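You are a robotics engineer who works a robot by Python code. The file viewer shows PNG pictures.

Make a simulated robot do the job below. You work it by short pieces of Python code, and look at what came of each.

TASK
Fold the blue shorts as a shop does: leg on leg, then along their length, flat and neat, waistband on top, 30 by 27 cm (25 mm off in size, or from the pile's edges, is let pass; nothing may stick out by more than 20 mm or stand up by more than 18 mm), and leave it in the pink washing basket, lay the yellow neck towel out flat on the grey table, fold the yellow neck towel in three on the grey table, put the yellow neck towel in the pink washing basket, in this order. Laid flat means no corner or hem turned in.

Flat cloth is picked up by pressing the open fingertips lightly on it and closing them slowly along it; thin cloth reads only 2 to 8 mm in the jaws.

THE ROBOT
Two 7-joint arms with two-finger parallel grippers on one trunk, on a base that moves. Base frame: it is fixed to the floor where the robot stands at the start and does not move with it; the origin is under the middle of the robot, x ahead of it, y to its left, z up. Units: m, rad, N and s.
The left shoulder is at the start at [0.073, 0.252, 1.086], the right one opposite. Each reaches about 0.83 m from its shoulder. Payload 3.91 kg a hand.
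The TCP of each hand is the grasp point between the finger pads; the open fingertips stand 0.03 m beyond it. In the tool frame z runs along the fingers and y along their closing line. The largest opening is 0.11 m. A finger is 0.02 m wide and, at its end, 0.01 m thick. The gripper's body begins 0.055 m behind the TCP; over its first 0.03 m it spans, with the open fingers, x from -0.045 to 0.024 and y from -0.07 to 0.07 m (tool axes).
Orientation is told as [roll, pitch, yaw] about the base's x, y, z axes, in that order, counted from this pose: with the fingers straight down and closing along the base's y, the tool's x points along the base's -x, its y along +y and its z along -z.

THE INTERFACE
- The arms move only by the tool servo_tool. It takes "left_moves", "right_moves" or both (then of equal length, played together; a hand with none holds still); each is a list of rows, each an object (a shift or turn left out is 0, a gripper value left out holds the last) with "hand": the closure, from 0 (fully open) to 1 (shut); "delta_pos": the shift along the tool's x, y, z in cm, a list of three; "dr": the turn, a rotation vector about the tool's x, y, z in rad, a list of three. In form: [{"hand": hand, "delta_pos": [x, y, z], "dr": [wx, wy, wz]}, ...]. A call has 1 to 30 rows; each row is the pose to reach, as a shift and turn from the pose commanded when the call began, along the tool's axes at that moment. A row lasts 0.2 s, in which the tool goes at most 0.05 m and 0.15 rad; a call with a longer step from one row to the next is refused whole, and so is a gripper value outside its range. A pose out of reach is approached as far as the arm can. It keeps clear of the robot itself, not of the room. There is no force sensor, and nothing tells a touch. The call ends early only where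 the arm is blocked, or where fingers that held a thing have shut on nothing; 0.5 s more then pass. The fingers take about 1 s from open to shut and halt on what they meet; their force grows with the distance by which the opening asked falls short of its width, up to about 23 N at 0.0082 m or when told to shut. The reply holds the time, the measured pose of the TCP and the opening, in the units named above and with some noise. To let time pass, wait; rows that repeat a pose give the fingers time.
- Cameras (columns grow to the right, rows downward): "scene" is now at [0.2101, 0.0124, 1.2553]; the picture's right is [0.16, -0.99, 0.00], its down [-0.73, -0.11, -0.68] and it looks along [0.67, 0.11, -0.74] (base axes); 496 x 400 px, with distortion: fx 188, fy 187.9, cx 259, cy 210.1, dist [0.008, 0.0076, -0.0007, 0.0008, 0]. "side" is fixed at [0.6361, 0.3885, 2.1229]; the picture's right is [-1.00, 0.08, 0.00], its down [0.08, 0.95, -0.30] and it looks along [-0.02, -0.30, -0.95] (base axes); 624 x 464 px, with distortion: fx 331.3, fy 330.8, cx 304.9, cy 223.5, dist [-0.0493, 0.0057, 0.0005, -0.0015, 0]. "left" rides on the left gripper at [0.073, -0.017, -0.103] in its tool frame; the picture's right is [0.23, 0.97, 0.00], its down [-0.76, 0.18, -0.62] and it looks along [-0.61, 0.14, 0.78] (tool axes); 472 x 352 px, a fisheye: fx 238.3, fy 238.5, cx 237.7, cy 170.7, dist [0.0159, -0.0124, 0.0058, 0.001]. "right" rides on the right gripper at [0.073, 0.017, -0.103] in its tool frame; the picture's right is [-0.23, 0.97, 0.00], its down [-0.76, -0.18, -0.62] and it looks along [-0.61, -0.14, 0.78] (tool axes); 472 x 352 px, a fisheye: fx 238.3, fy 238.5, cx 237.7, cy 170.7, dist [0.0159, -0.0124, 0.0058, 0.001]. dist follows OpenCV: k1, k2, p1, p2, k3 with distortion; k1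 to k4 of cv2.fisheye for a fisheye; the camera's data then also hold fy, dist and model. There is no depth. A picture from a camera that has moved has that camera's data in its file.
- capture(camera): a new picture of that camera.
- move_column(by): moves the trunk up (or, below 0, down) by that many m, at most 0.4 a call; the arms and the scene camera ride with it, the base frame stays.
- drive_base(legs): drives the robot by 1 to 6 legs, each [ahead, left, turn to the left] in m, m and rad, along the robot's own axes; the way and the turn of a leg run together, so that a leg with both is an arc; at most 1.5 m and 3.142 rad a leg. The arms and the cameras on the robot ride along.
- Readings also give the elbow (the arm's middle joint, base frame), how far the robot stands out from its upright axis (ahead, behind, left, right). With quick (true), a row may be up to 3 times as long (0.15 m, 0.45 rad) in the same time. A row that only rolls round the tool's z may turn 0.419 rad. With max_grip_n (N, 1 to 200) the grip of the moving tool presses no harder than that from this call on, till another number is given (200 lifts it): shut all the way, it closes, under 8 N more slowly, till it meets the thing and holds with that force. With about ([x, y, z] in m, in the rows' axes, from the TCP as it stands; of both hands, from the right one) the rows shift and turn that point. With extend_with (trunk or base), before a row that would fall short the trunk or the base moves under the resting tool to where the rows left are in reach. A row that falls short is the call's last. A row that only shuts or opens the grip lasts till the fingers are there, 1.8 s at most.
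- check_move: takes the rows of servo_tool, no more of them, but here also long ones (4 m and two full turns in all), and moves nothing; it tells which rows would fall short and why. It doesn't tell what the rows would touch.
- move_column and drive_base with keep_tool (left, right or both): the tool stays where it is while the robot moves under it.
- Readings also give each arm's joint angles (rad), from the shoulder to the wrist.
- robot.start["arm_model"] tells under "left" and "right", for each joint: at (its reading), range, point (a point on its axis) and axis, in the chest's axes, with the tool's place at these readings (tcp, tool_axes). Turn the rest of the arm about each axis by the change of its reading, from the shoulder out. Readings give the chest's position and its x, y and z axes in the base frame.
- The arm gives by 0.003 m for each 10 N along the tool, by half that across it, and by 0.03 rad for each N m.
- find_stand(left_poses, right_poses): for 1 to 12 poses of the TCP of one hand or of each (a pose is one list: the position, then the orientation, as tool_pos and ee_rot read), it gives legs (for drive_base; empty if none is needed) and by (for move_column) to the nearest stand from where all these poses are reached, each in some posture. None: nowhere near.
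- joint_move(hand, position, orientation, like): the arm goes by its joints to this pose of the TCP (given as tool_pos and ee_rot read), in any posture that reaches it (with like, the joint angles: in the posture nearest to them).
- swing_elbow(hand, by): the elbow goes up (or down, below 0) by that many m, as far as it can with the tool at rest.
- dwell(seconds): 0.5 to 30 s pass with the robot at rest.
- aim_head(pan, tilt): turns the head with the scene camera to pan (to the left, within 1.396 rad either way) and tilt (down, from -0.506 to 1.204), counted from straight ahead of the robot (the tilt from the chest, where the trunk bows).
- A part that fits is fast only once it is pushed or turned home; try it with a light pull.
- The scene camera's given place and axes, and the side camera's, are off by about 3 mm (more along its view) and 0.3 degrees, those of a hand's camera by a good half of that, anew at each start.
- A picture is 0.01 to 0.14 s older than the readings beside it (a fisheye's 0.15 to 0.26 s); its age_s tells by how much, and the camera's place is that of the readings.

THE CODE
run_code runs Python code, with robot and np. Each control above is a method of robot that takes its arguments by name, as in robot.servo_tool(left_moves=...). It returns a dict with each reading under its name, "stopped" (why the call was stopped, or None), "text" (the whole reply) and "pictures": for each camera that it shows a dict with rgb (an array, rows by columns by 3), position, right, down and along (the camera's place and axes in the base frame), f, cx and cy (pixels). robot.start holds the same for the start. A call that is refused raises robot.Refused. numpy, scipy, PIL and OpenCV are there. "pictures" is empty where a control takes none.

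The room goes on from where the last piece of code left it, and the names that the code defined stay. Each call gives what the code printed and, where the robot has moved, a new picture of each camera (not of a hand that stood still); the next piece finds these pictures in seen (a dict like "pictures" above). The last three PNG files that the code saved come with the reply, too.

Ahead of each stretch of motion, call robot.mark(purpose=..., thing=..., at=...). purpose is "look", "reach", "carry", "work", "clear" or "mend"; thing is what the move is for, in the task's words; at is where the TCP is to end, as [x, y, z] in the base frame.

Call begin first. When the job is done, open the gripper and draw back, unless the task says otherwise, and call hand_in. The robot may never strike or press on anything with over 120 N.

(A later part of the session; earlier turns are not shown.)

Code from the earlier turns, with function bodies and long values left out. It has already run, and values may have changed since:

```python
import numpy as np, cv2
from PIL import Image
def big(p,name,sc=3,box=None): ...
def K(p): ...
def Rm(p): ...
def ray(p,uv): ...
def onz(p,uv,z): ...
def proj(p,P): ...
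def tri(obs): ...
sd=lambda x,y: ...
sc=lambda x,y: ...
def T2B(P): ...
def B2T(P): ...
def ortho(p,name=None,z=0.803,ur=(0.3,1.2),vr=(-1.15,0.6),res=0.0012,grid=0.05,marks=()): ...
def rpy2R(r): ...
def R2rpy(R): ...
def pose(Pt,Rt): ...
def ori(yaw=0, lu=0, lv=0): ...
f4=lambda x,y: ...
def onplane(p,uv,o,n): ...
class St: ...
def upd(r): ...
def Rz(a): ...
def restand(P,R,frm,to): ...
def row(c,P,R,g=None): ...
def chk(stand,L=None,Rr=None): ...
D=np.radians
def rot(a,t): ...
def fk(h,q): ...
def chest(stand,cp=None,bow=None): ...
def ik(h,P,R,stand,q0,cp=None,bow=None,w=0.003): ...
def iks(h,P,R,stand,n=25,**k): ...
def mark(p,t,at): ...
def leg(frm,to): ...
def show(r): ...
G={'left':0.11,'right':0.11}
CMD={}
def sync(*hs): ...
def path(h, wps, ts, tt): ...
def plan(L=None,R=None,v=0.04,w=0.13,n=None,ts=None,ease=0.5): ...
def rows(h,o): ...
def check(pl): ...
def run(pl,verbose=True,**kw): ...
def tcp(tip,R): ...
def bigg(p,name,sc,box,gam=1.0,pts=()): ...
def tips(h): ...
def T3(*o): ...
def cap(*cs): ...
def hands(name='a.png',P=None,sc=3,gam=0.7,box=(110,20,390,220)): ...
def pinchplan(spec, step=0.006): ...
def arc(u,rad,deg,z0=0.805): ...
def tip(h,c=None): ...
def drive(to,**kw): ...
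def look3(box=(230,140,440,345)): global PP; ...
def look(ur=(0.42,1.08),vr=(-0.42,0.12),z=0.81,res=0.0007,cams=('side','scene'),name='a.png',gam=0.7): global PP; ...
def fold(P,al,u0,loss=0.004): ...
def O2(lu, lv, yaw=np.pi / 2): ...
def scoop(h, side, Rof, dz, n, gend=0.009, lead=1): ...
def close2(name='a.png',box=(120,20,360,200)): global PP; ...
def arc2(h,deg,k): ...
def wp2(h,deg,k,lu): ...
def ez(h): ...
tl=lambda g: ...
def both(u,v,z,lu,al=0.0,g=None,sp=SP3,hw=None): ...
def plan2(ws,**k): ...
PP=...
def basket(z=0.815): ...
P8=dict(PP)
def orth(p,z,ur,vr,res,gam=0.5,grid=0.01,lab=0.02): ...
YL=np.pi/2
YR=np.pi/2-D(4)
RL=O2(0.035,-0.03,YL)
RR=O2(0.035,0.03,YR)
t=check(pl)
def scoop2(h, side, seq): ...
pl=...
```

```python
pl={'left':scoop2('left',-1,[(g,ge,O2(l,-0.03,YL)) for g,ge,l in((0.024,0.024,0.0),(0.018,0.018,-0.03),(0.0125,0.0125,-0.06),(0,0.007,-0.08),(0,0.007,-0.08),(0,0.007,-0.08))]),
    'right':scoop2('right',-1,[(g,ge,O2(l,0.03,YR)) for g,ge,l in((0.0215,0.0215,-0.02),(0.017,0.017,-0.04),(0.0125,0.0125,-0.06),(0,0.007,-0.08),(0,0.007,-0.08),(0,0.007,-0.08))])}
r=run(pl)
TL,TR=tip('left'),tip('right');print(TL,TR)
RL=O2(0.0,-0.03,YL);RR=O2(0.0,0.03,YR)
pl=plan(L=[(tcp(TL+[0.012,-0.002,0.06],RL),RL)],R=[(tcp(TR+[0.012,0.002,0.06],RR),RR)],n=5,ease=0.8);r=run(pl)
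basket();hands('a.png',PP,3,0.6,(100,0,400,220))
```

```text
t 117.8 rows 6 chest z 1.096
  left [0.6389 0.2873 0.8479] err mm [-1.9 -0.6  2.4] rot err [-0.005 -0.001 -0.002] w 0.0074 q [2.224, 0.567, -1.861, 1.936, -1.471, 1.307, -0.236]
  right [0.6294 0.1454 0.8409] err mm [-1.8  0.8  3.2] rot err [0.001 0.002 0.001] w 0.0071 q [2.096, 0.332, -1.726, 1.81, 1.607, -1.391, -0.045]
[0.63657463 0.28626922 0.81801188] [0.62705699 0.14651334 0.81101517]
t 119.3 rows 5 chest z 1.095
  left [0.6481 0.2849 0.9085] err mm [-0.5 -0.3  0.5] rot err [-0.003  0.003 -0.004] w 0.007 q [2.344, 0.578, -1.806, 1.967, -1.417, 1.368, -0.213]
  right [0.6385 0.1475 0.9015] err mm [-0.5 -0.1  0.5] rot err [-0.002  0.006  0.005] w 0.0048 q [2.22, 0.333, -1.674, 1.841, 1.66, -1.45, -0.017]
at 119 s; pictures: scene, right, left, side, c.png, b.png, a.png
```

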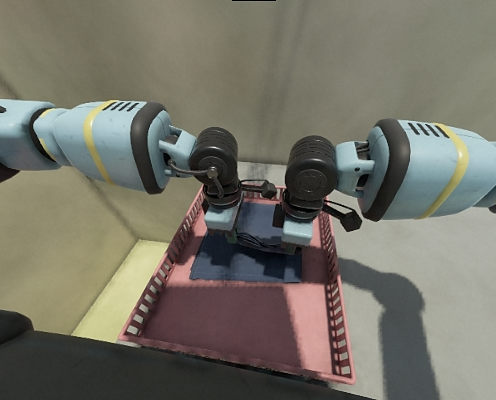

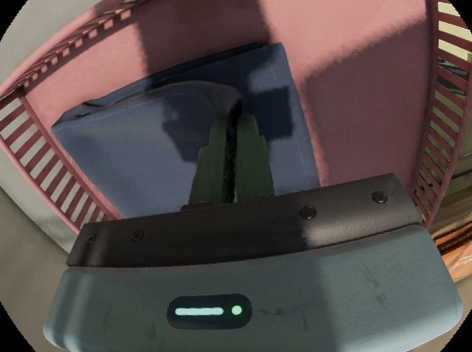

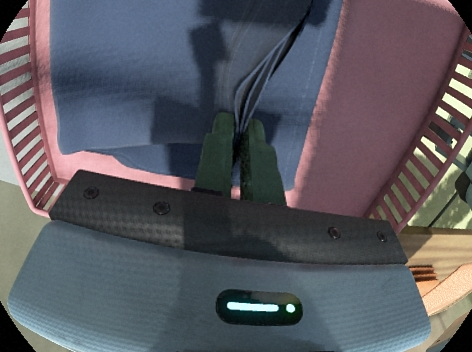

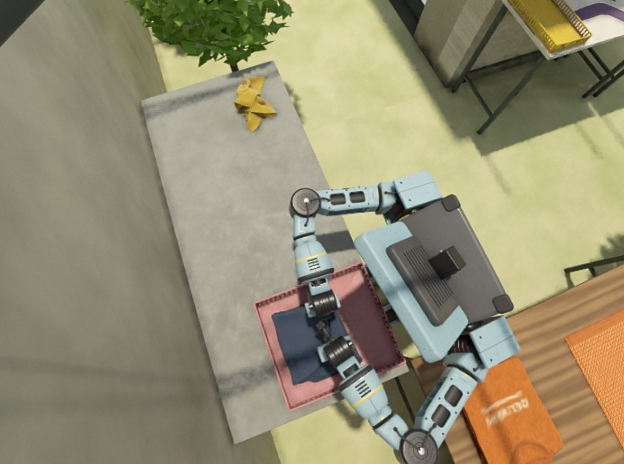

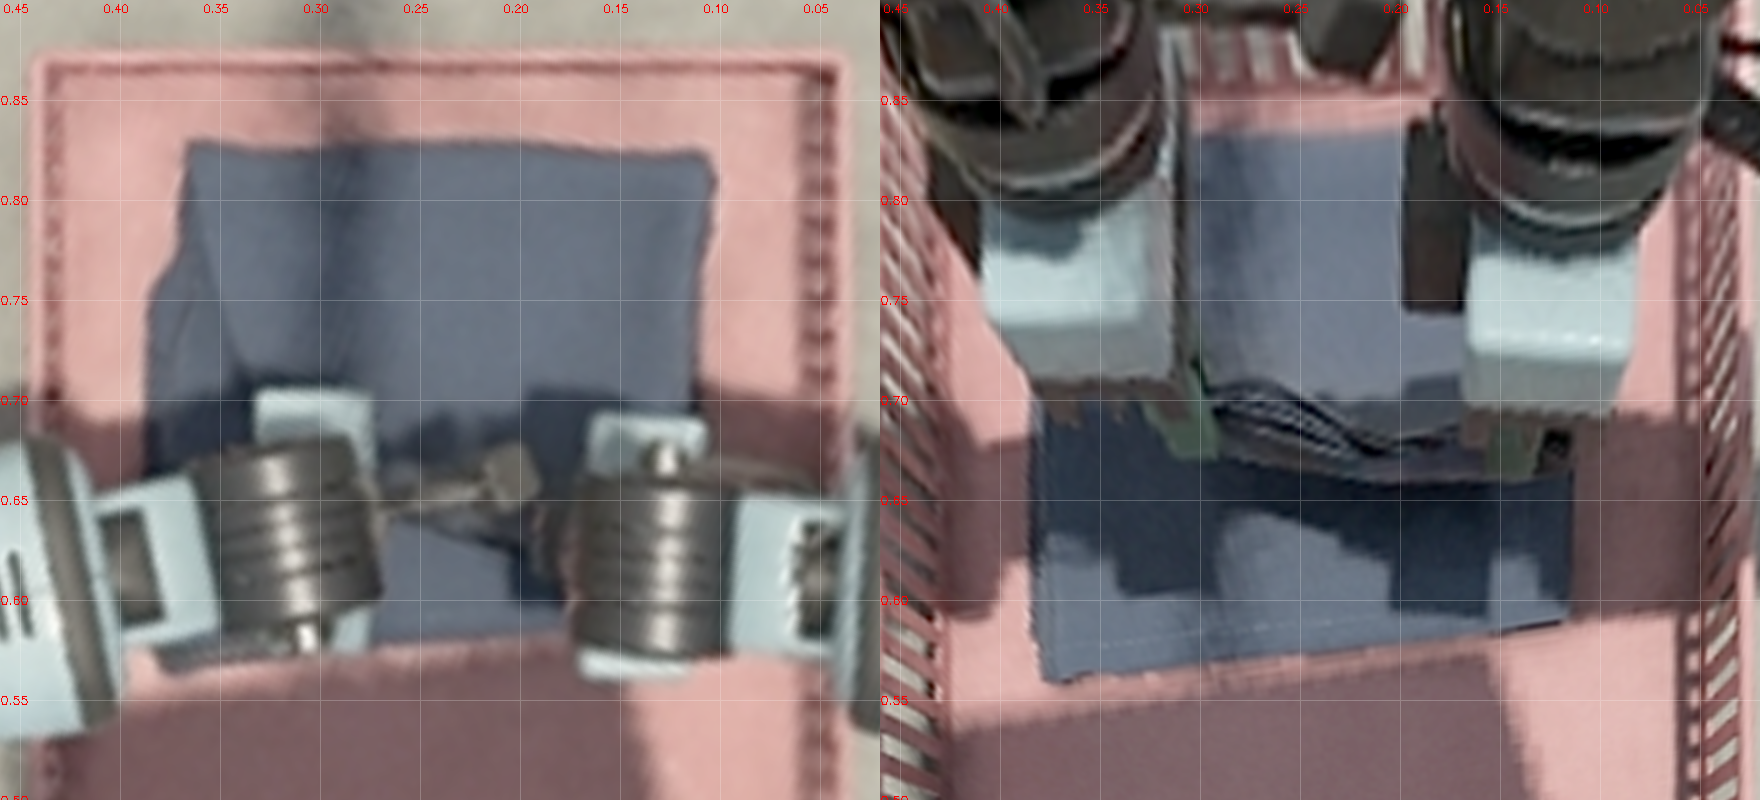

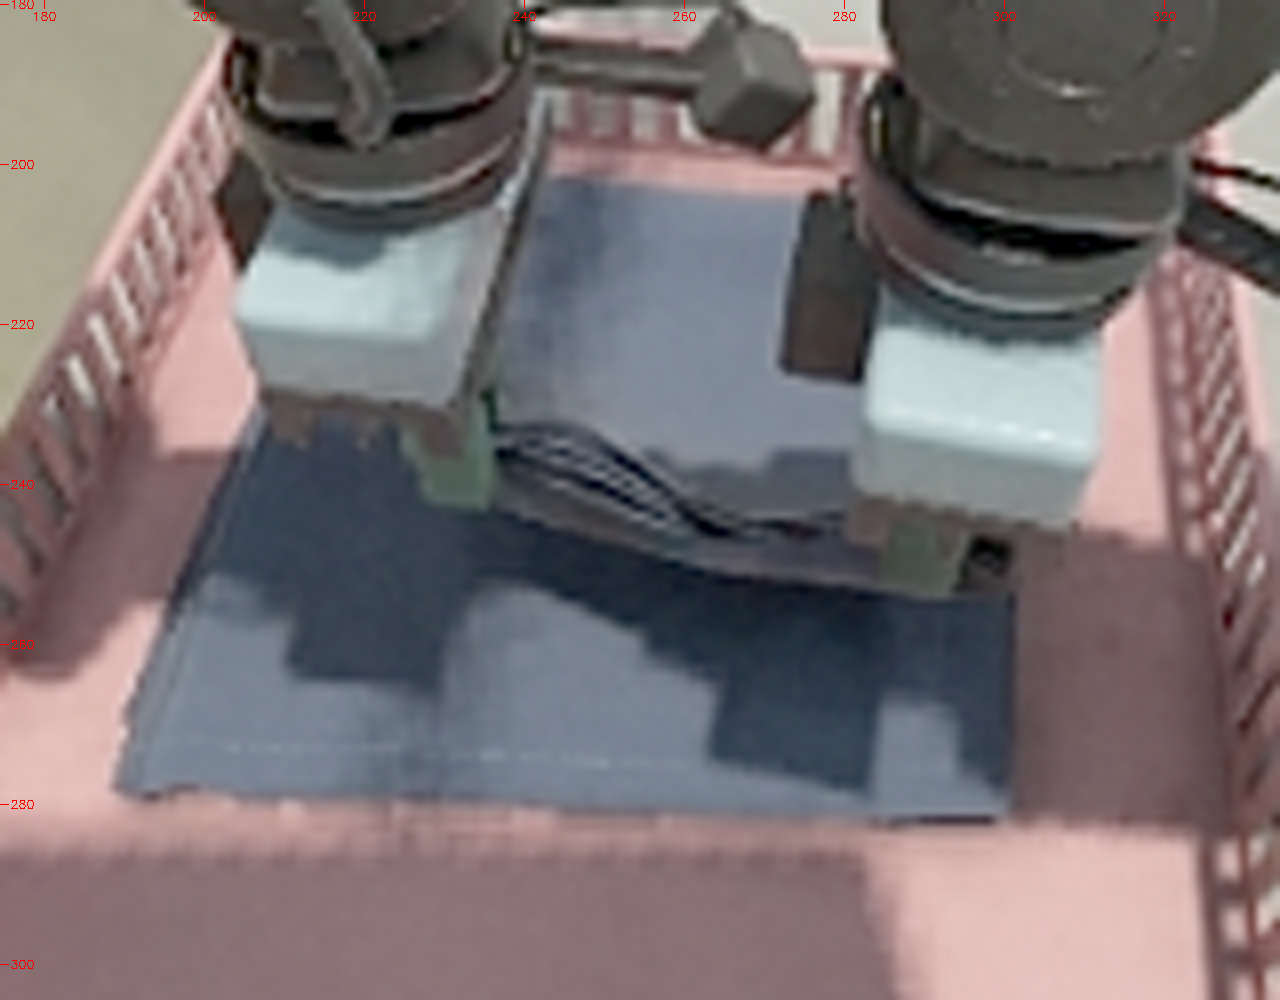

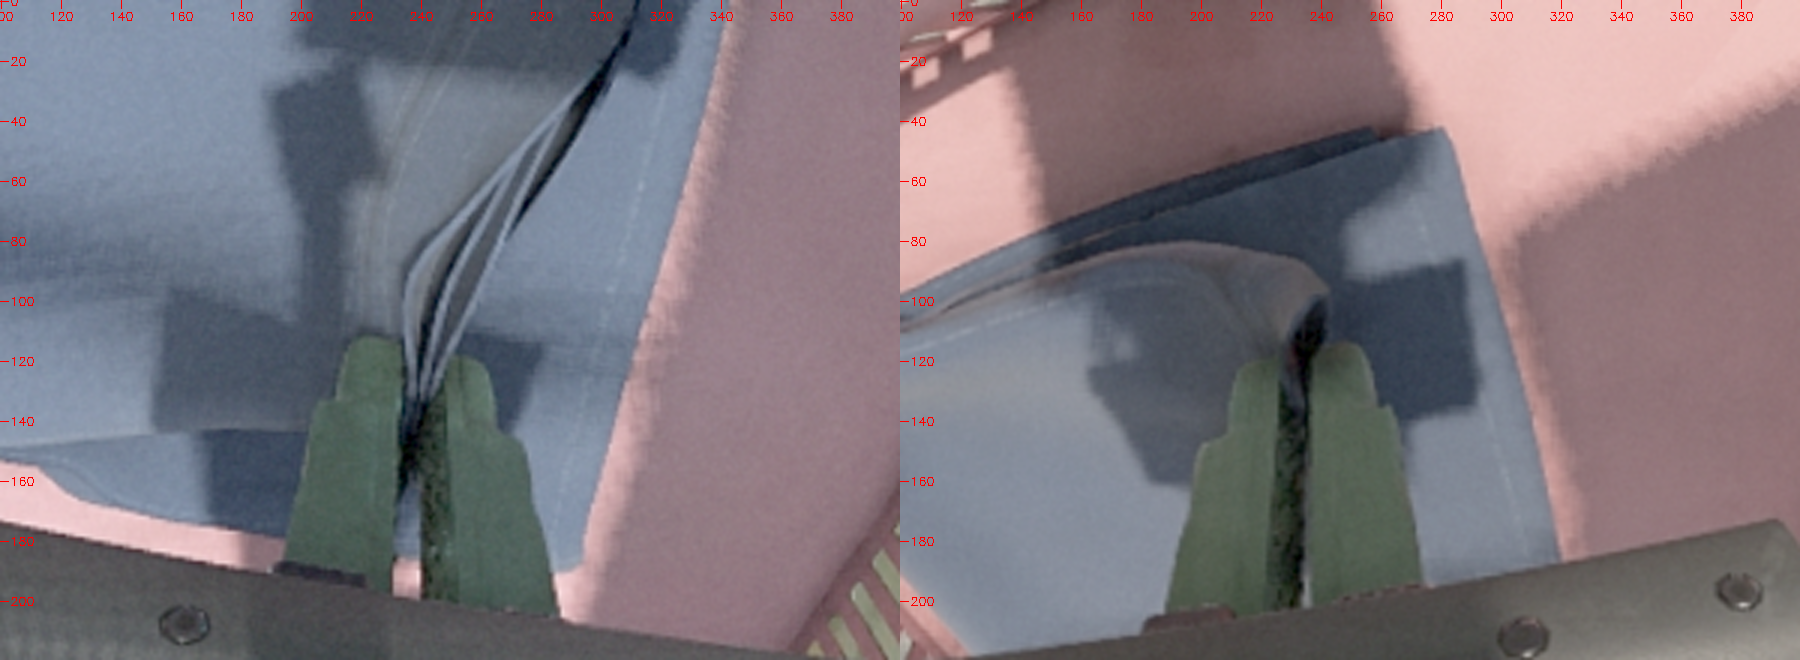

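```python
HW=np.linalg.norm((tip('left')-tip('right'))[:2])/2;print(HW);DZ=0.0035
def both2(u,v,z,lu,al,g=None,hw=None):
    # al: direction of the line between the tips; the hands keep their turn relative to that line
    hw=hw or HW;t=np.array([np.sin(al),np.cos(al),0]);c=np.array([u,v,z]);dy=AL0-al
    Rl=O2(lu,-0.03,YL+dy);Rr_=O2(lu,0.03,YR+dy)
    return (tcp(c+hw*t+[0,0,DZ],Rl),Rl,g),(tcp(c-hw*t-[0,0,DZ],Rr_),Rr_,g)
d=tip('left')-tip('right');AL0=np.arctan2(d[0],d[1]);print(np.degrees(AL0))
pl=plan2([both2(0.695,0.21,0.975,0.0,AL0-D(1.5)),both2(0.745,0.20,1.04,0.0,AL0-D(3.8))],v=0.02,ease=0.8);t=check(pl);print(t)
if 'short' not in t:
    r=run(pl);basket();hands('a.png',PP,3,0.6,(100,0,400,220))
```

```text
0.06793865486926763
4.0828854157550065
every row is in reach
t 122.0 rows 11 chest z 1.0945
  left [0.745  0.2689 1.0735] err mm [-0.3  0.   0. ] rot err [-0.001 -0.002 -0.004] w 0.007 q [2.529, 0.375, -1.663, 1.382, -1.187, 1.676, -0.485]
  right [0.7443 0.1308 1.0667] err mm [-0.3 -0.4  0.2] rot err [ 0.001 -0.003  0.002] w 0.0046 q [2.419, 0.227, -1.51, 1.279, 1.838, -1.749, -0.487]
at 122 s; pictures: scene, right, left, side, c.png, b.png, a.png
```

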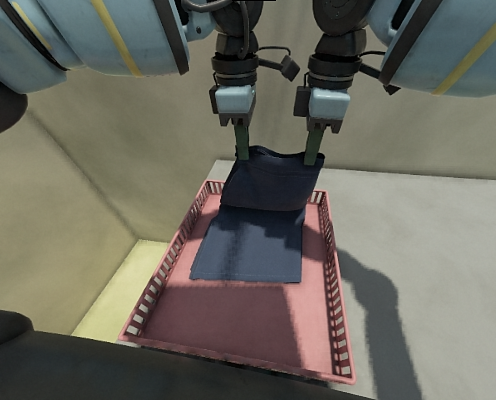

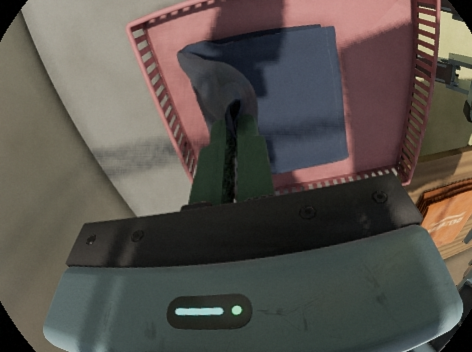

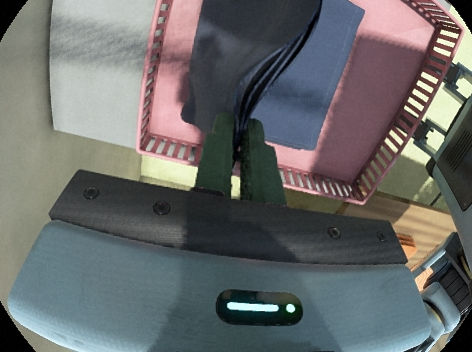

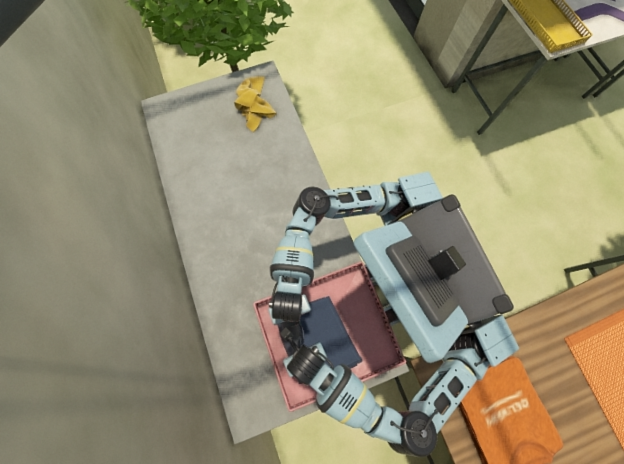

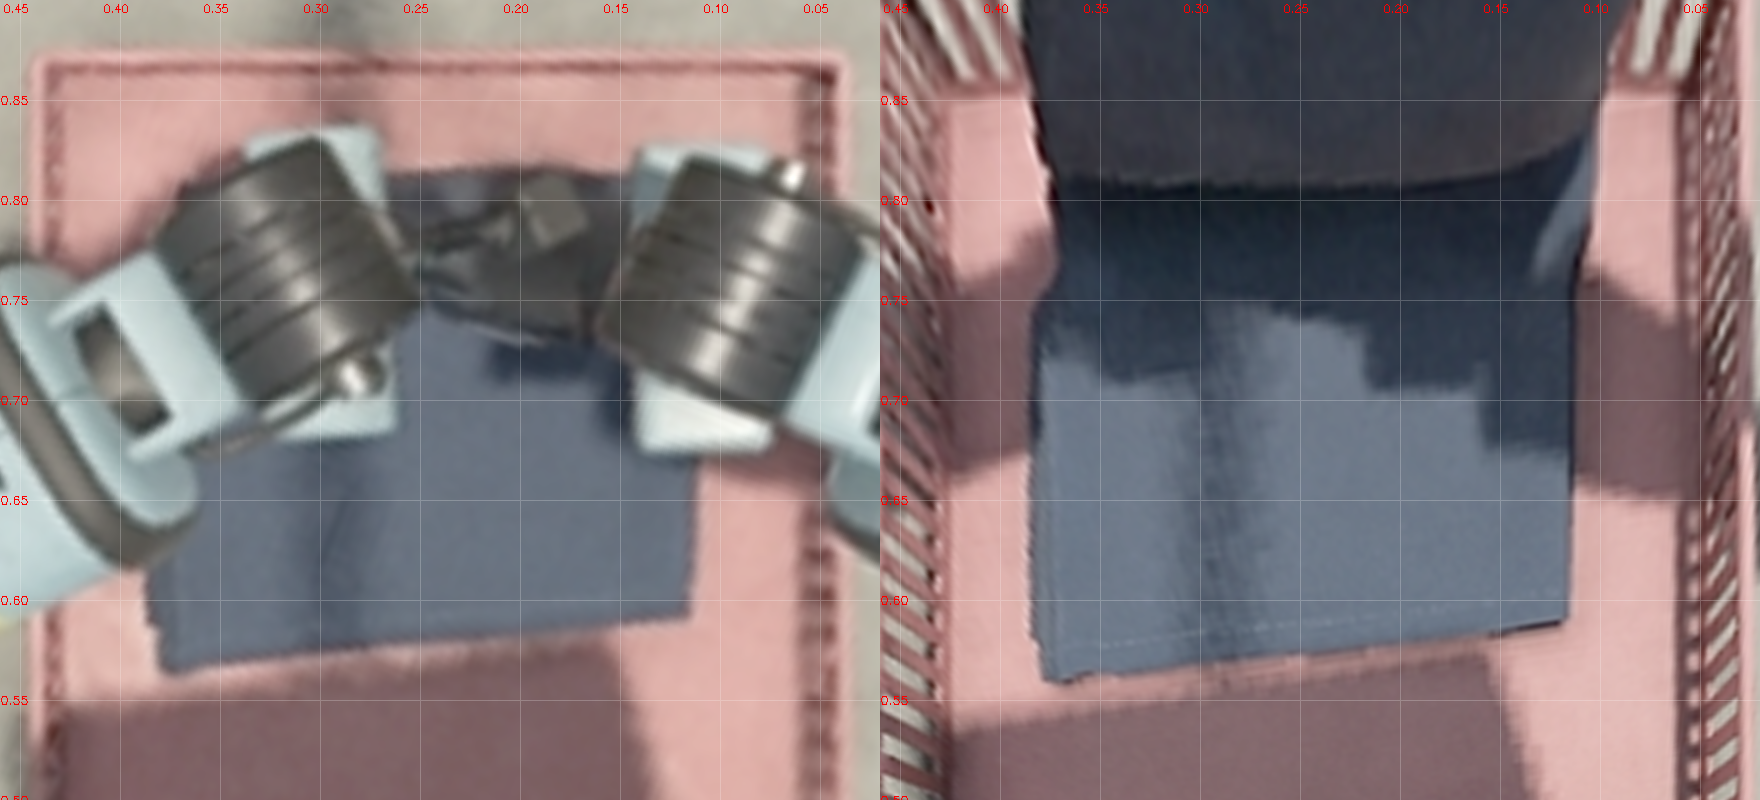

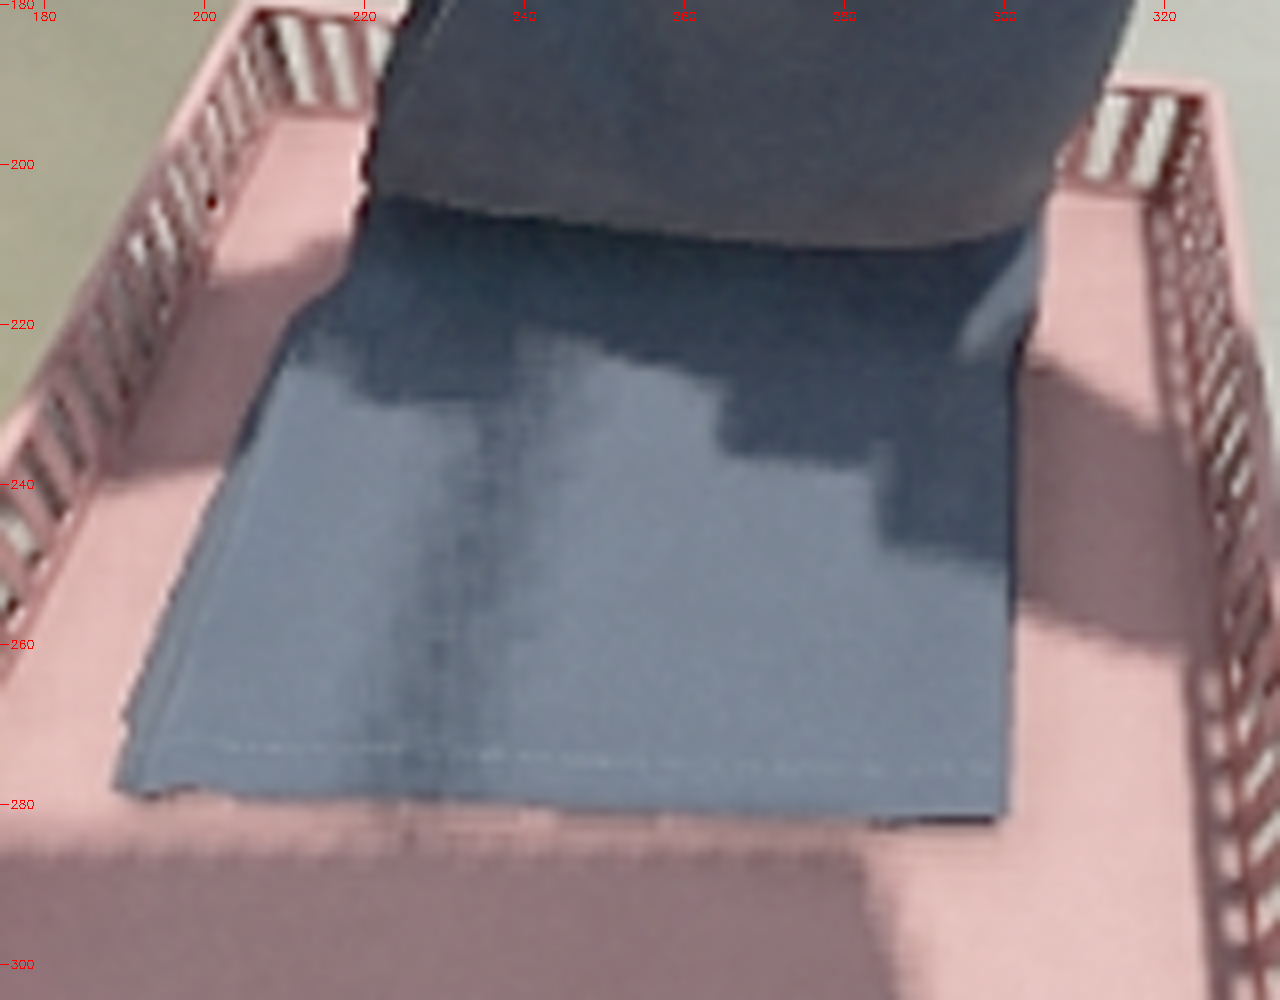

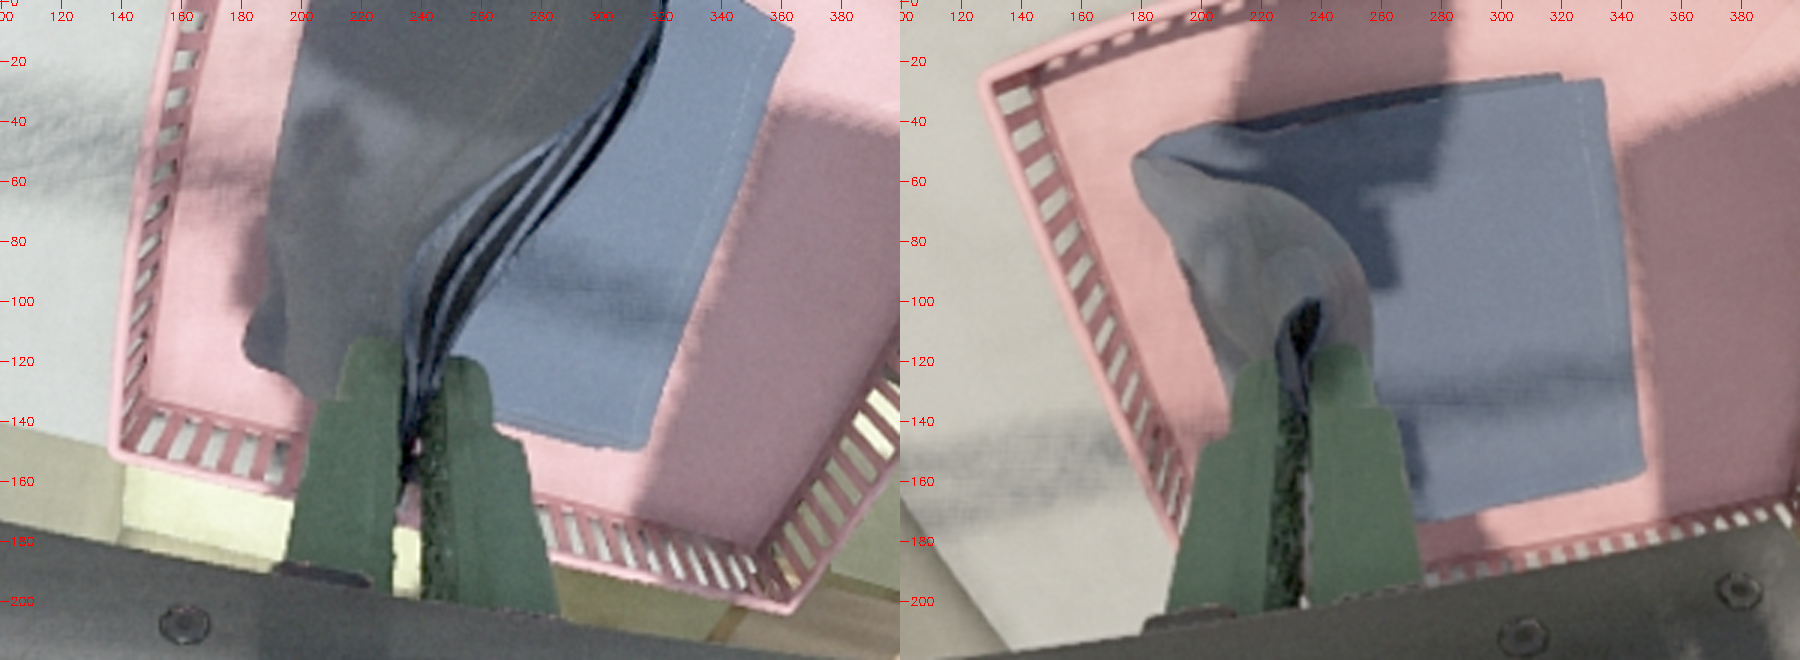

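```python
HW+=0.0015
pl=plan2([both2(0.728,0.198,1.058,0.0,AL0-D(4.5)),both2(0.66,0.193,1.0,0.1,AL0-D(6)),both2(0.595,0.189,0.922,0.2,AL0-D(7.3))],v=0.018,ease=0.8);t=check(pl);print(t)
if 'short' not in t:
    r=run(pl);basket();hands('a.png',PP,3,0.6,(100,0,400,220))
```

```text
every row is in reach
t 126.0 rows 16 chest z 1.0954
  left [0.5847 0.2579 0.9548] err mm [-0.4 -0.6 -0.1] rot err [-0.     0.008 -0.002] w 0.0069 q [2.515, 0.511, -1.782, 2.246, -1.491, 1.372, 0.274]
  right [0.5928 0.1182 0.9482] err mm [-0.2 -0.3  0.3] rot err [ 0.003  0.004 -0.002] w 0.0032 q [2.328, 0.452, -1.623, 2.175, 1.56, -1.478, 0.096]
at 126 s; pictures: scene, right, left, side, c.png, b.png, a.png
```

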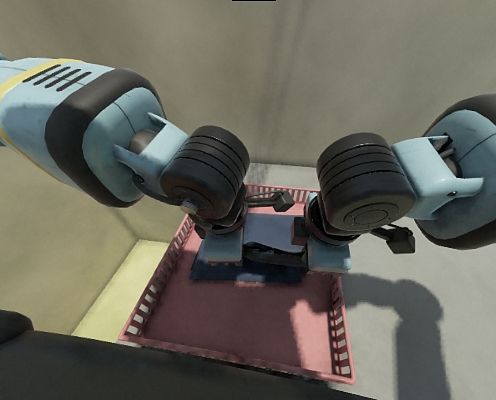

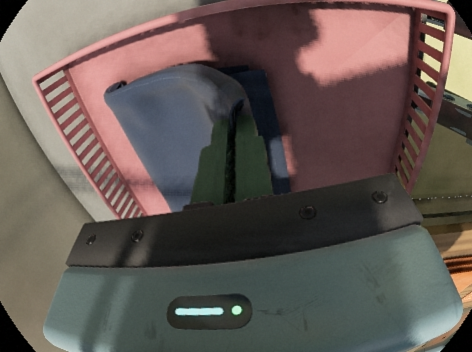

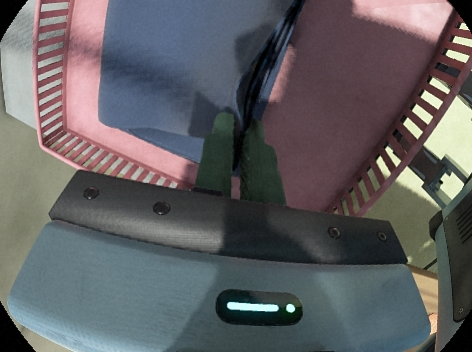

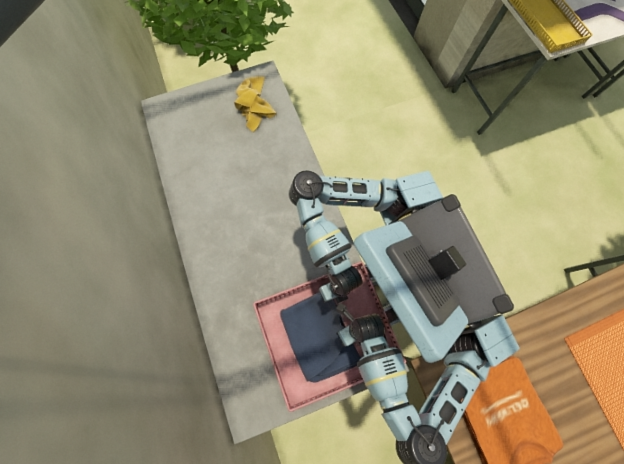

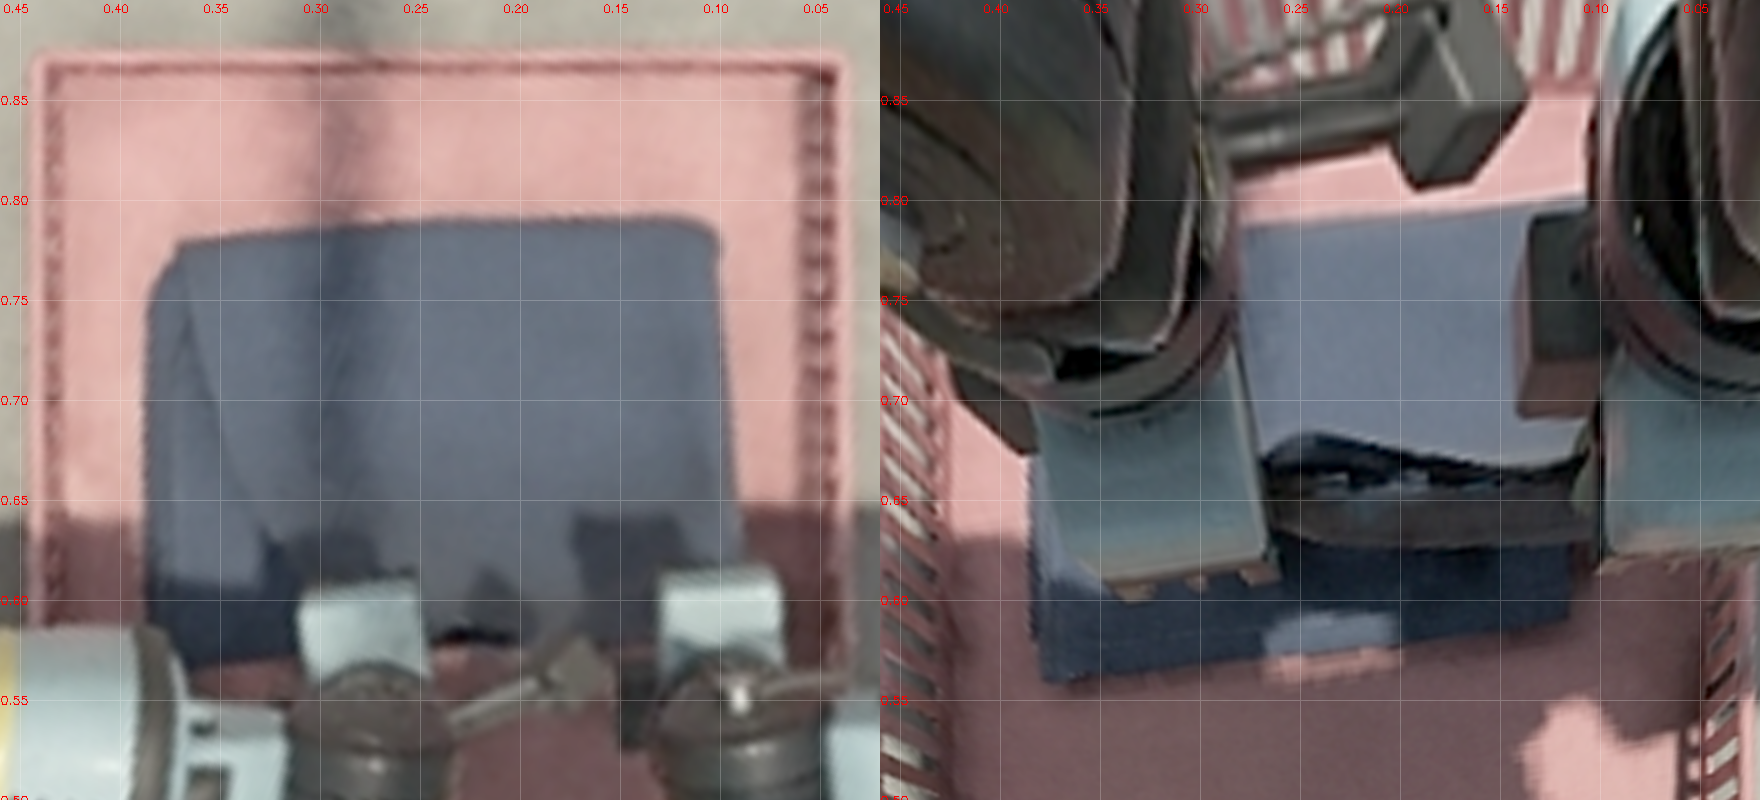

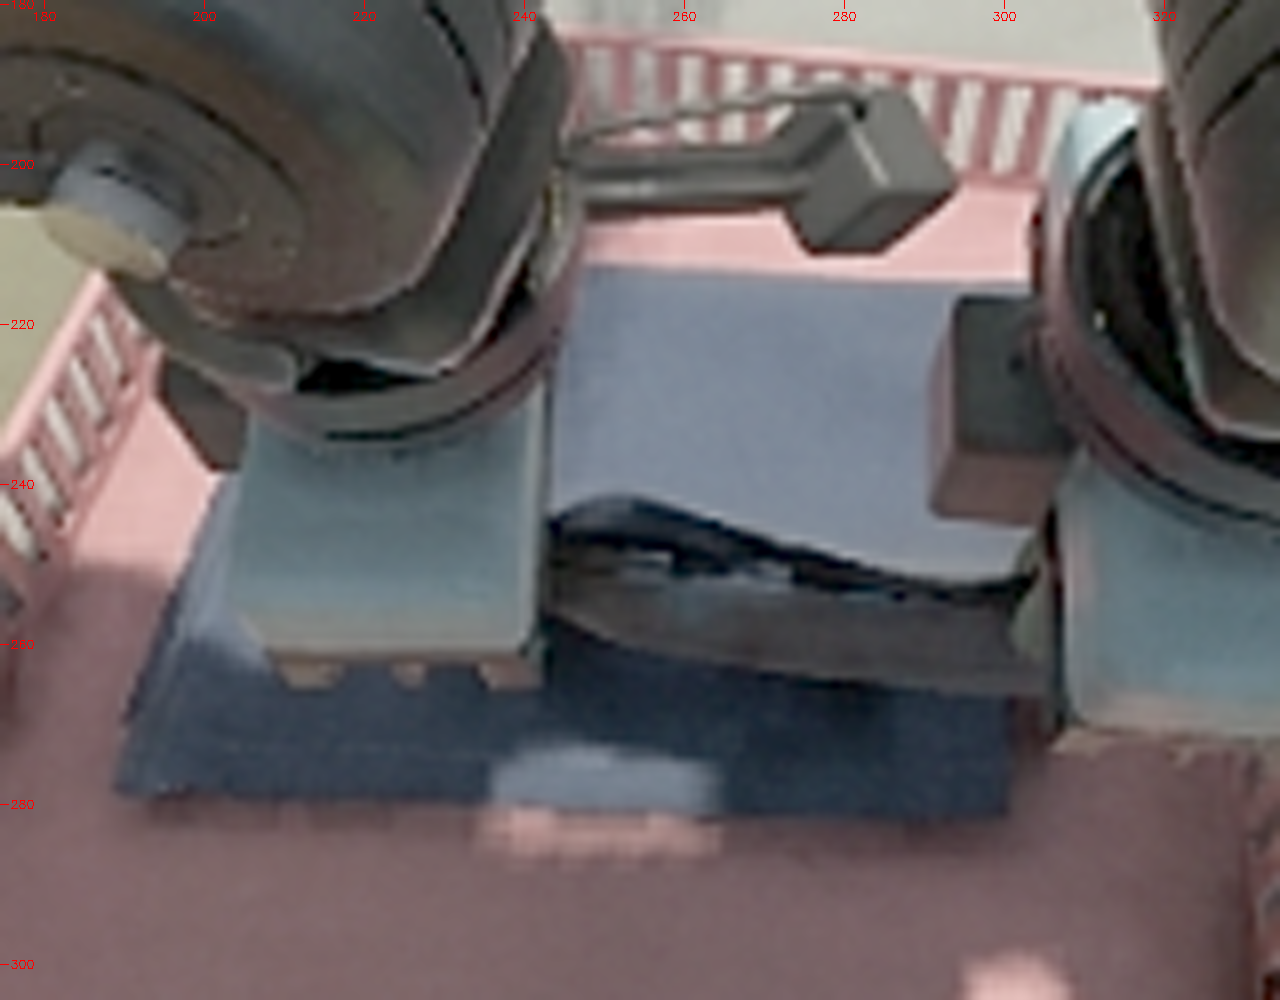

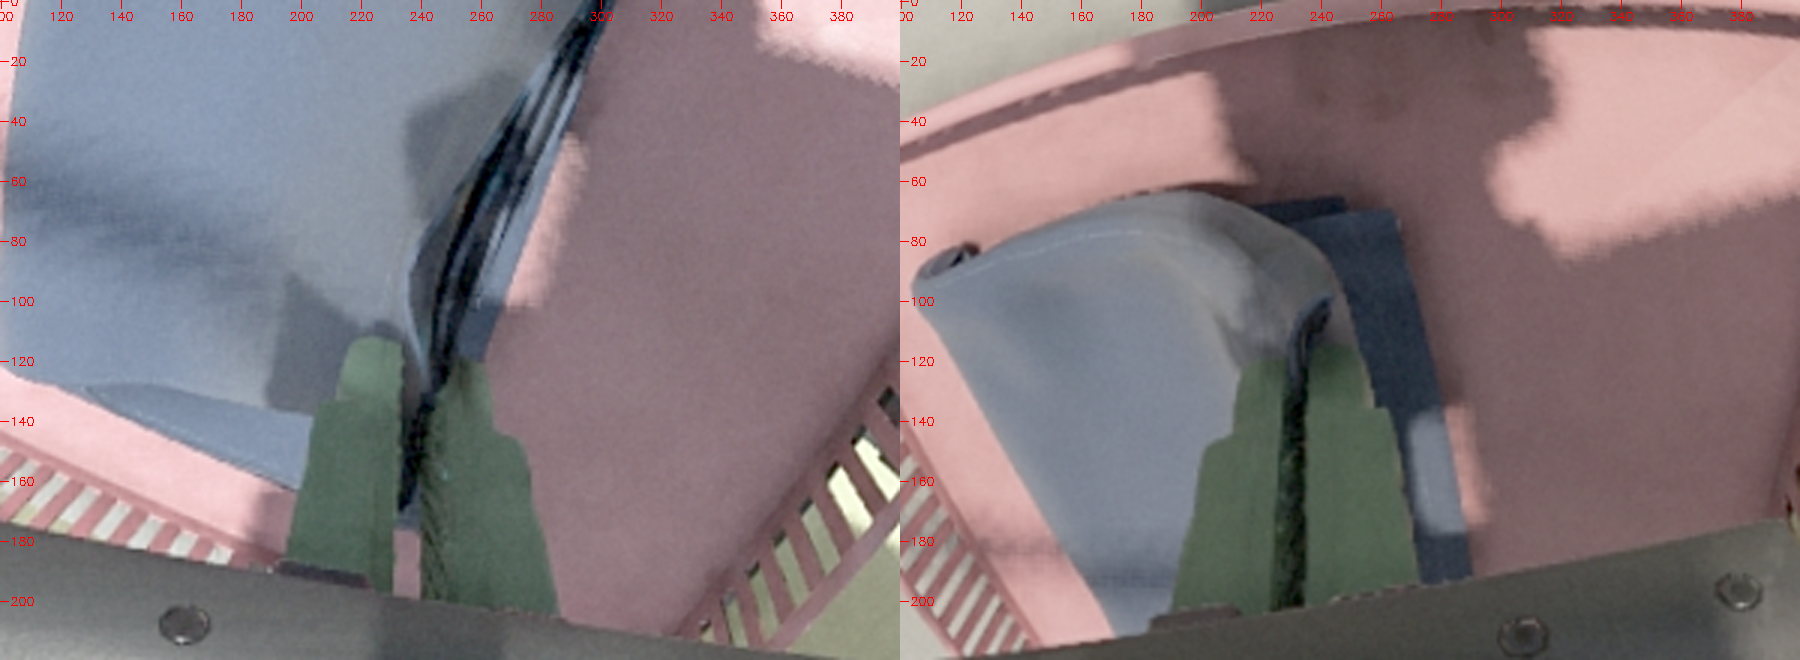

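```python
pl=plan2([both2(0.565,0.189,0.87,0.22,AL0-D(7.3)),both2(0.546,0.189,0.826,0.25,AL0-D(7.3))],v=0.015,ease=0.8);t=check(pl);print(t)
if 'short' not in t:
    r=run(pl);basket();hands('a.png',PP,2,0.6,(0,0,420,220))
```

```text
every row is in reach
t 128.0 rows 8 chest z 1.0921
  left [0.5344 0.2576 0.8592] err mm [-0.2 -0.6  0.6] rot err [ 0.001  0.006 -0.004] w 0.0069 q [2.368, 0.414, -1.948, 2.428, -1.85, 1.326, 0.613]
  right [0.5419 0.1177 0.852 ] err mm [-0.6 -0.7  0.4] rot err [ 0.003  0.006 -0.   ] w 0.0029 q [2.19, 0.396, -1.81, 2.354, 1.23, -1.424, 0.368]
at 128 s; pictures: scene, right, left, side, c.png, b.png, a.png
```

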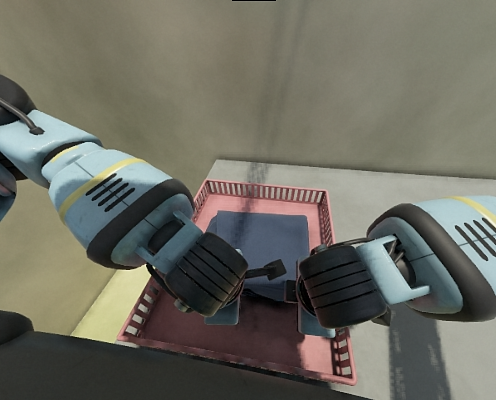

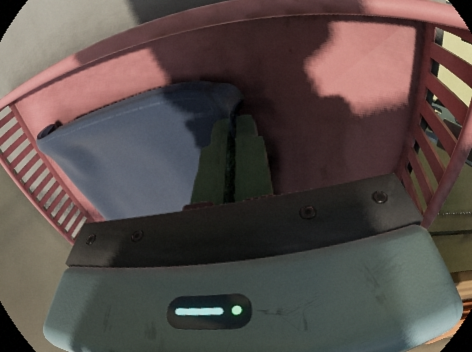

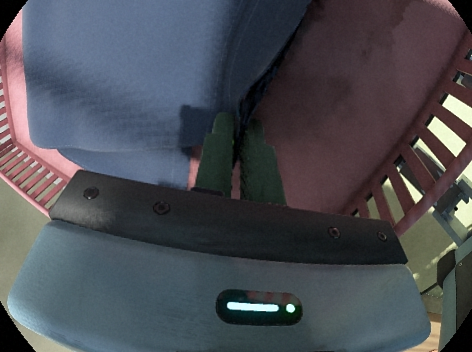

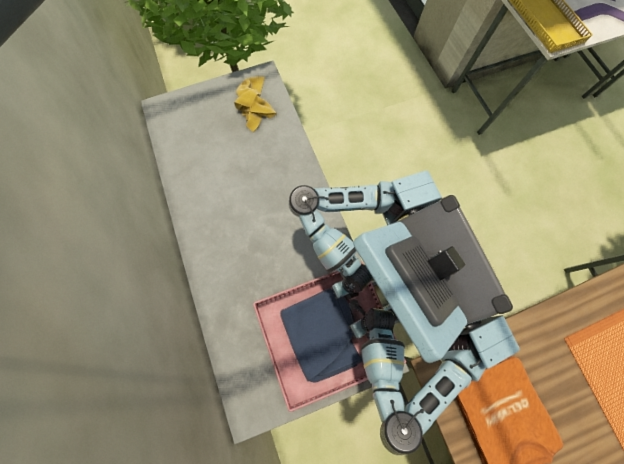

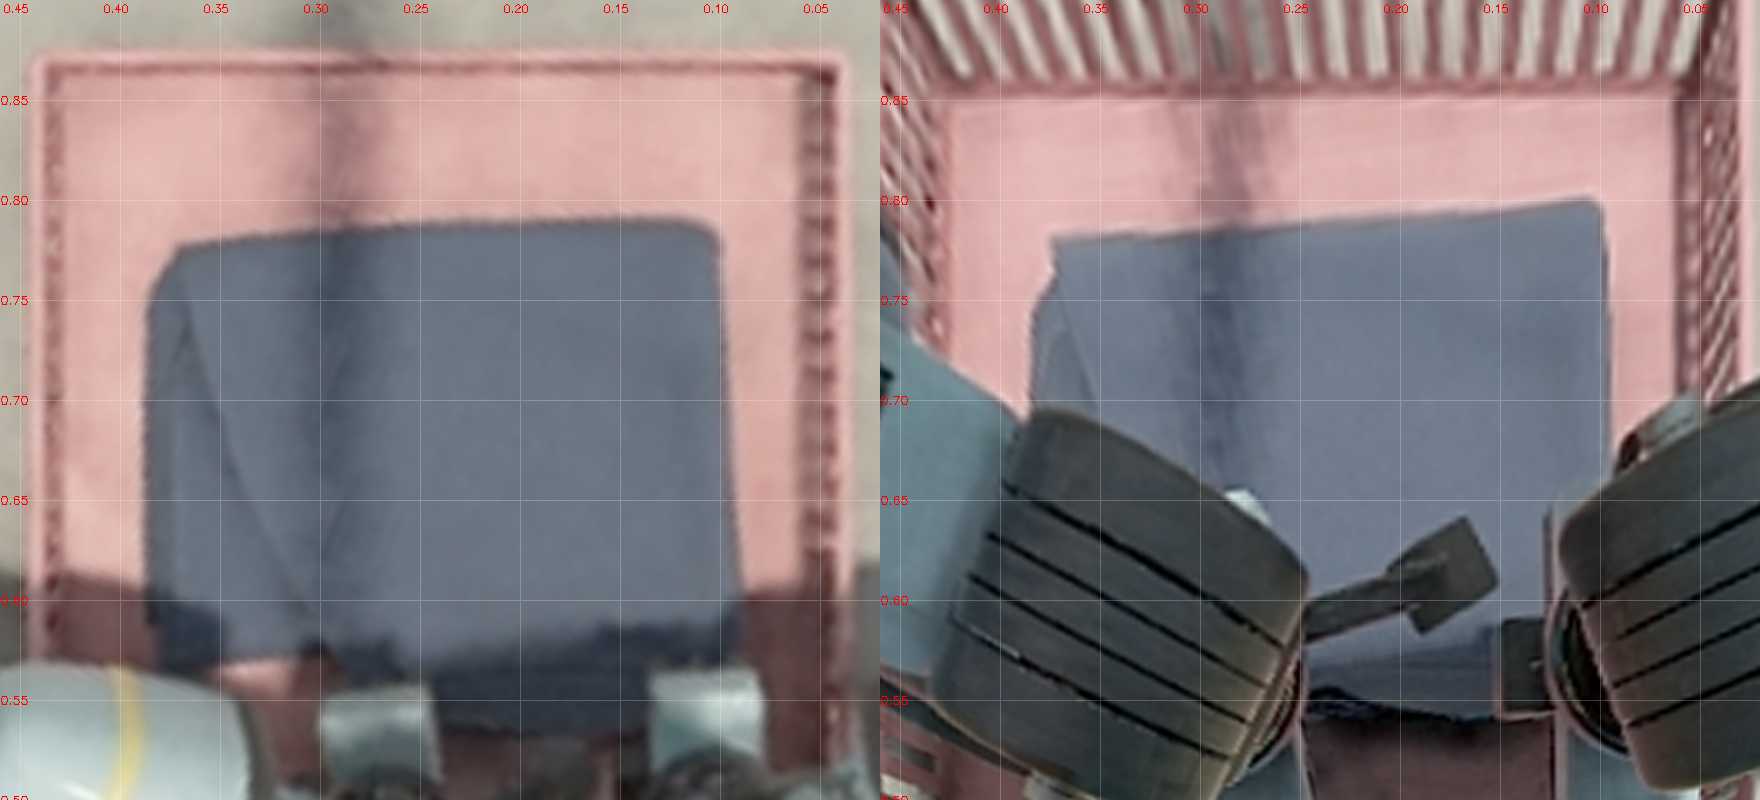

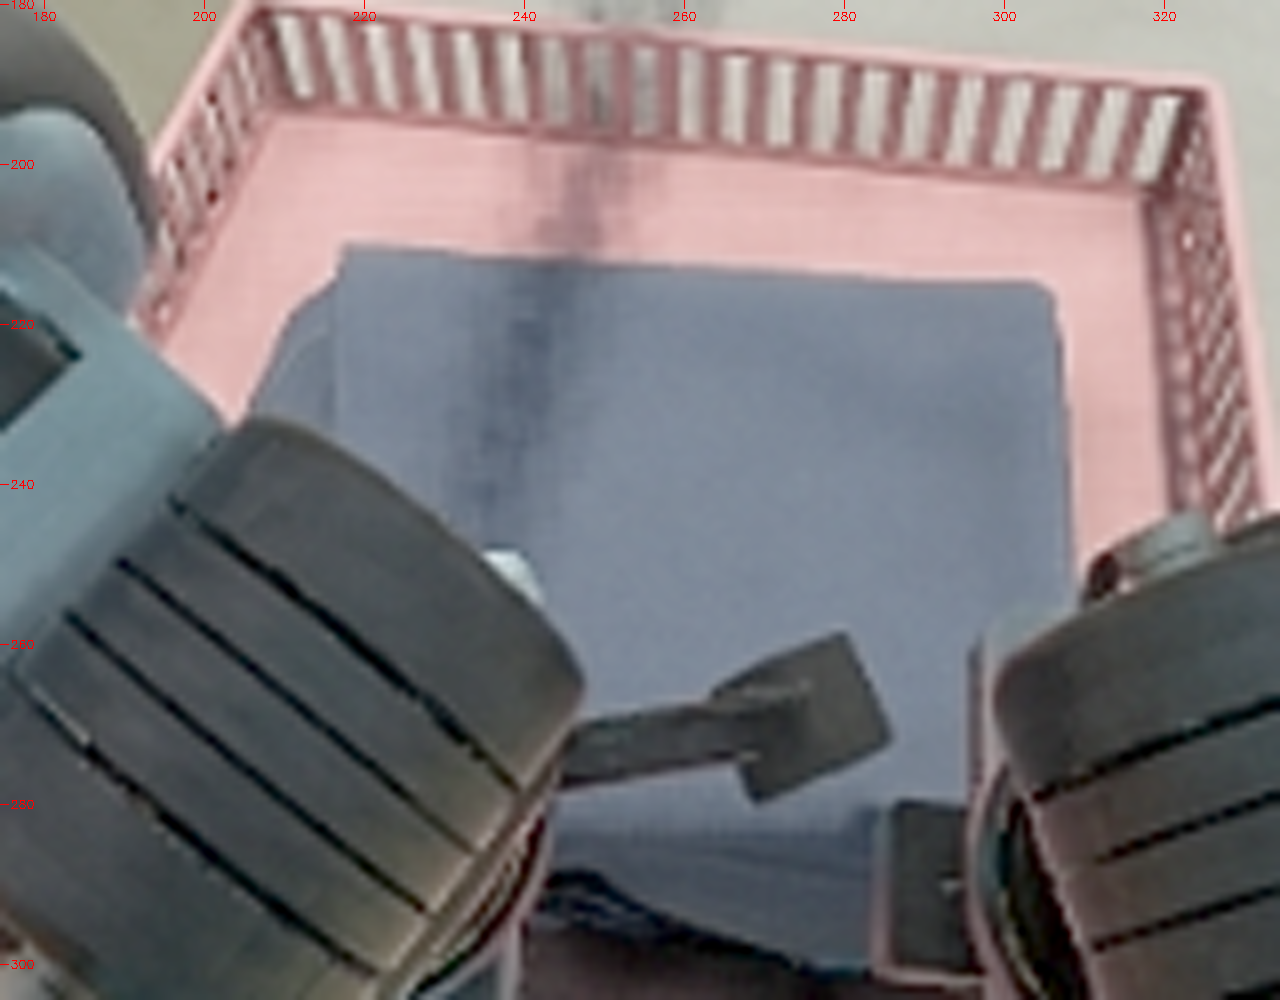

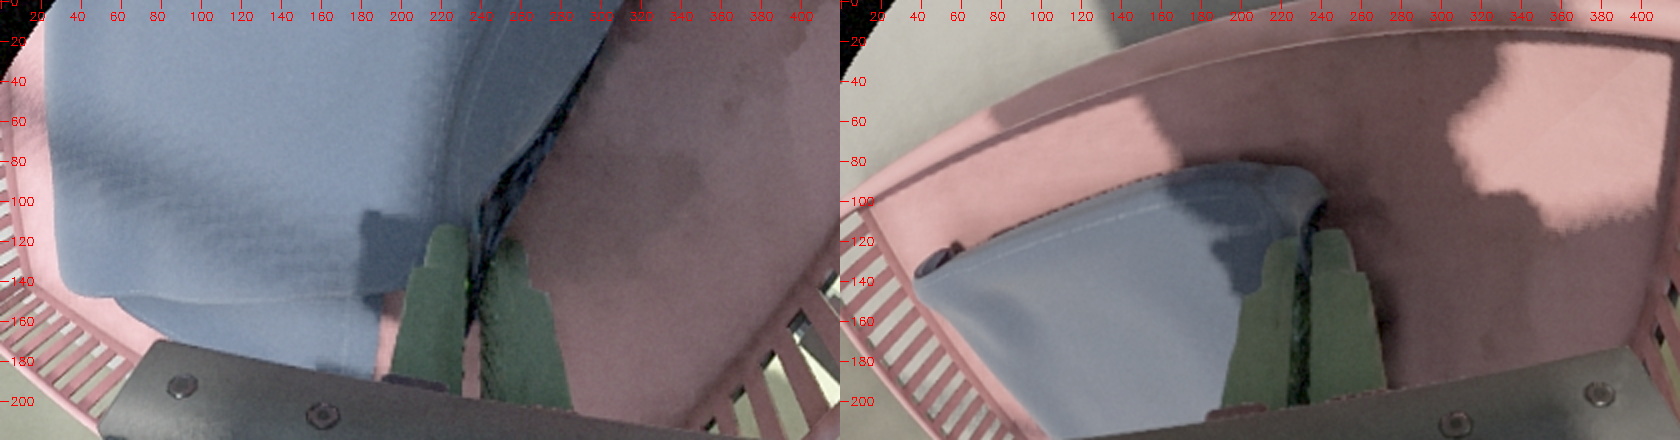

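```python
al=AL0-D(7.3)
ws=[both2(0.543,0.189,0.829,0.25,al,g=0.05),both2(0.545,0.189,0.885,0.1,al,g=0.05),both2(0.60,0.20,0.945,0.0,al,g=0.0,hw=0.13)]
pl=plan2(ws,ts=[4,8,12],n=12,ease=0.1);t=check(pl);print(t)
def basket(z=0.815):
    look(ur=(0.46,0.88),vr=(0.02,0.46),z=z,res=0.0005,cams=('side','scene'),name='c.png');bigg(PP['scene'],'b.png',8,(170,190,330,330),0.5)
if 'short' not in t:
    mark('clear','blue shorts',ws[-1][0][0]);r=run(pl);basket();hands('a.png',PP,2,0.5,(0,0,420,220))
```

```text
every row is in reach
t 130.9 rows 12 chest z 1.0965
  left [0.5926 0.3309 0.9792] err mm [-0.   0.2  0.7] rot err [-0.001  0.004 -0.   ] w 0.0 q [2.503, 0.766, -1.737, 2.189, -1.271, 1.47, -0.047]
  right [0.6077 0.0686 0.9725] err mm [ 0.4 -0.7  1. ] rot err [ 0.001  0.    -0.   ] w 0.0 q [2.325, 0.588, -1.569, 2.065, 1.792, -1.562, -0.159]
at 131 s; pictures: scene, right, left, side, c.png, b.png, a.png
```

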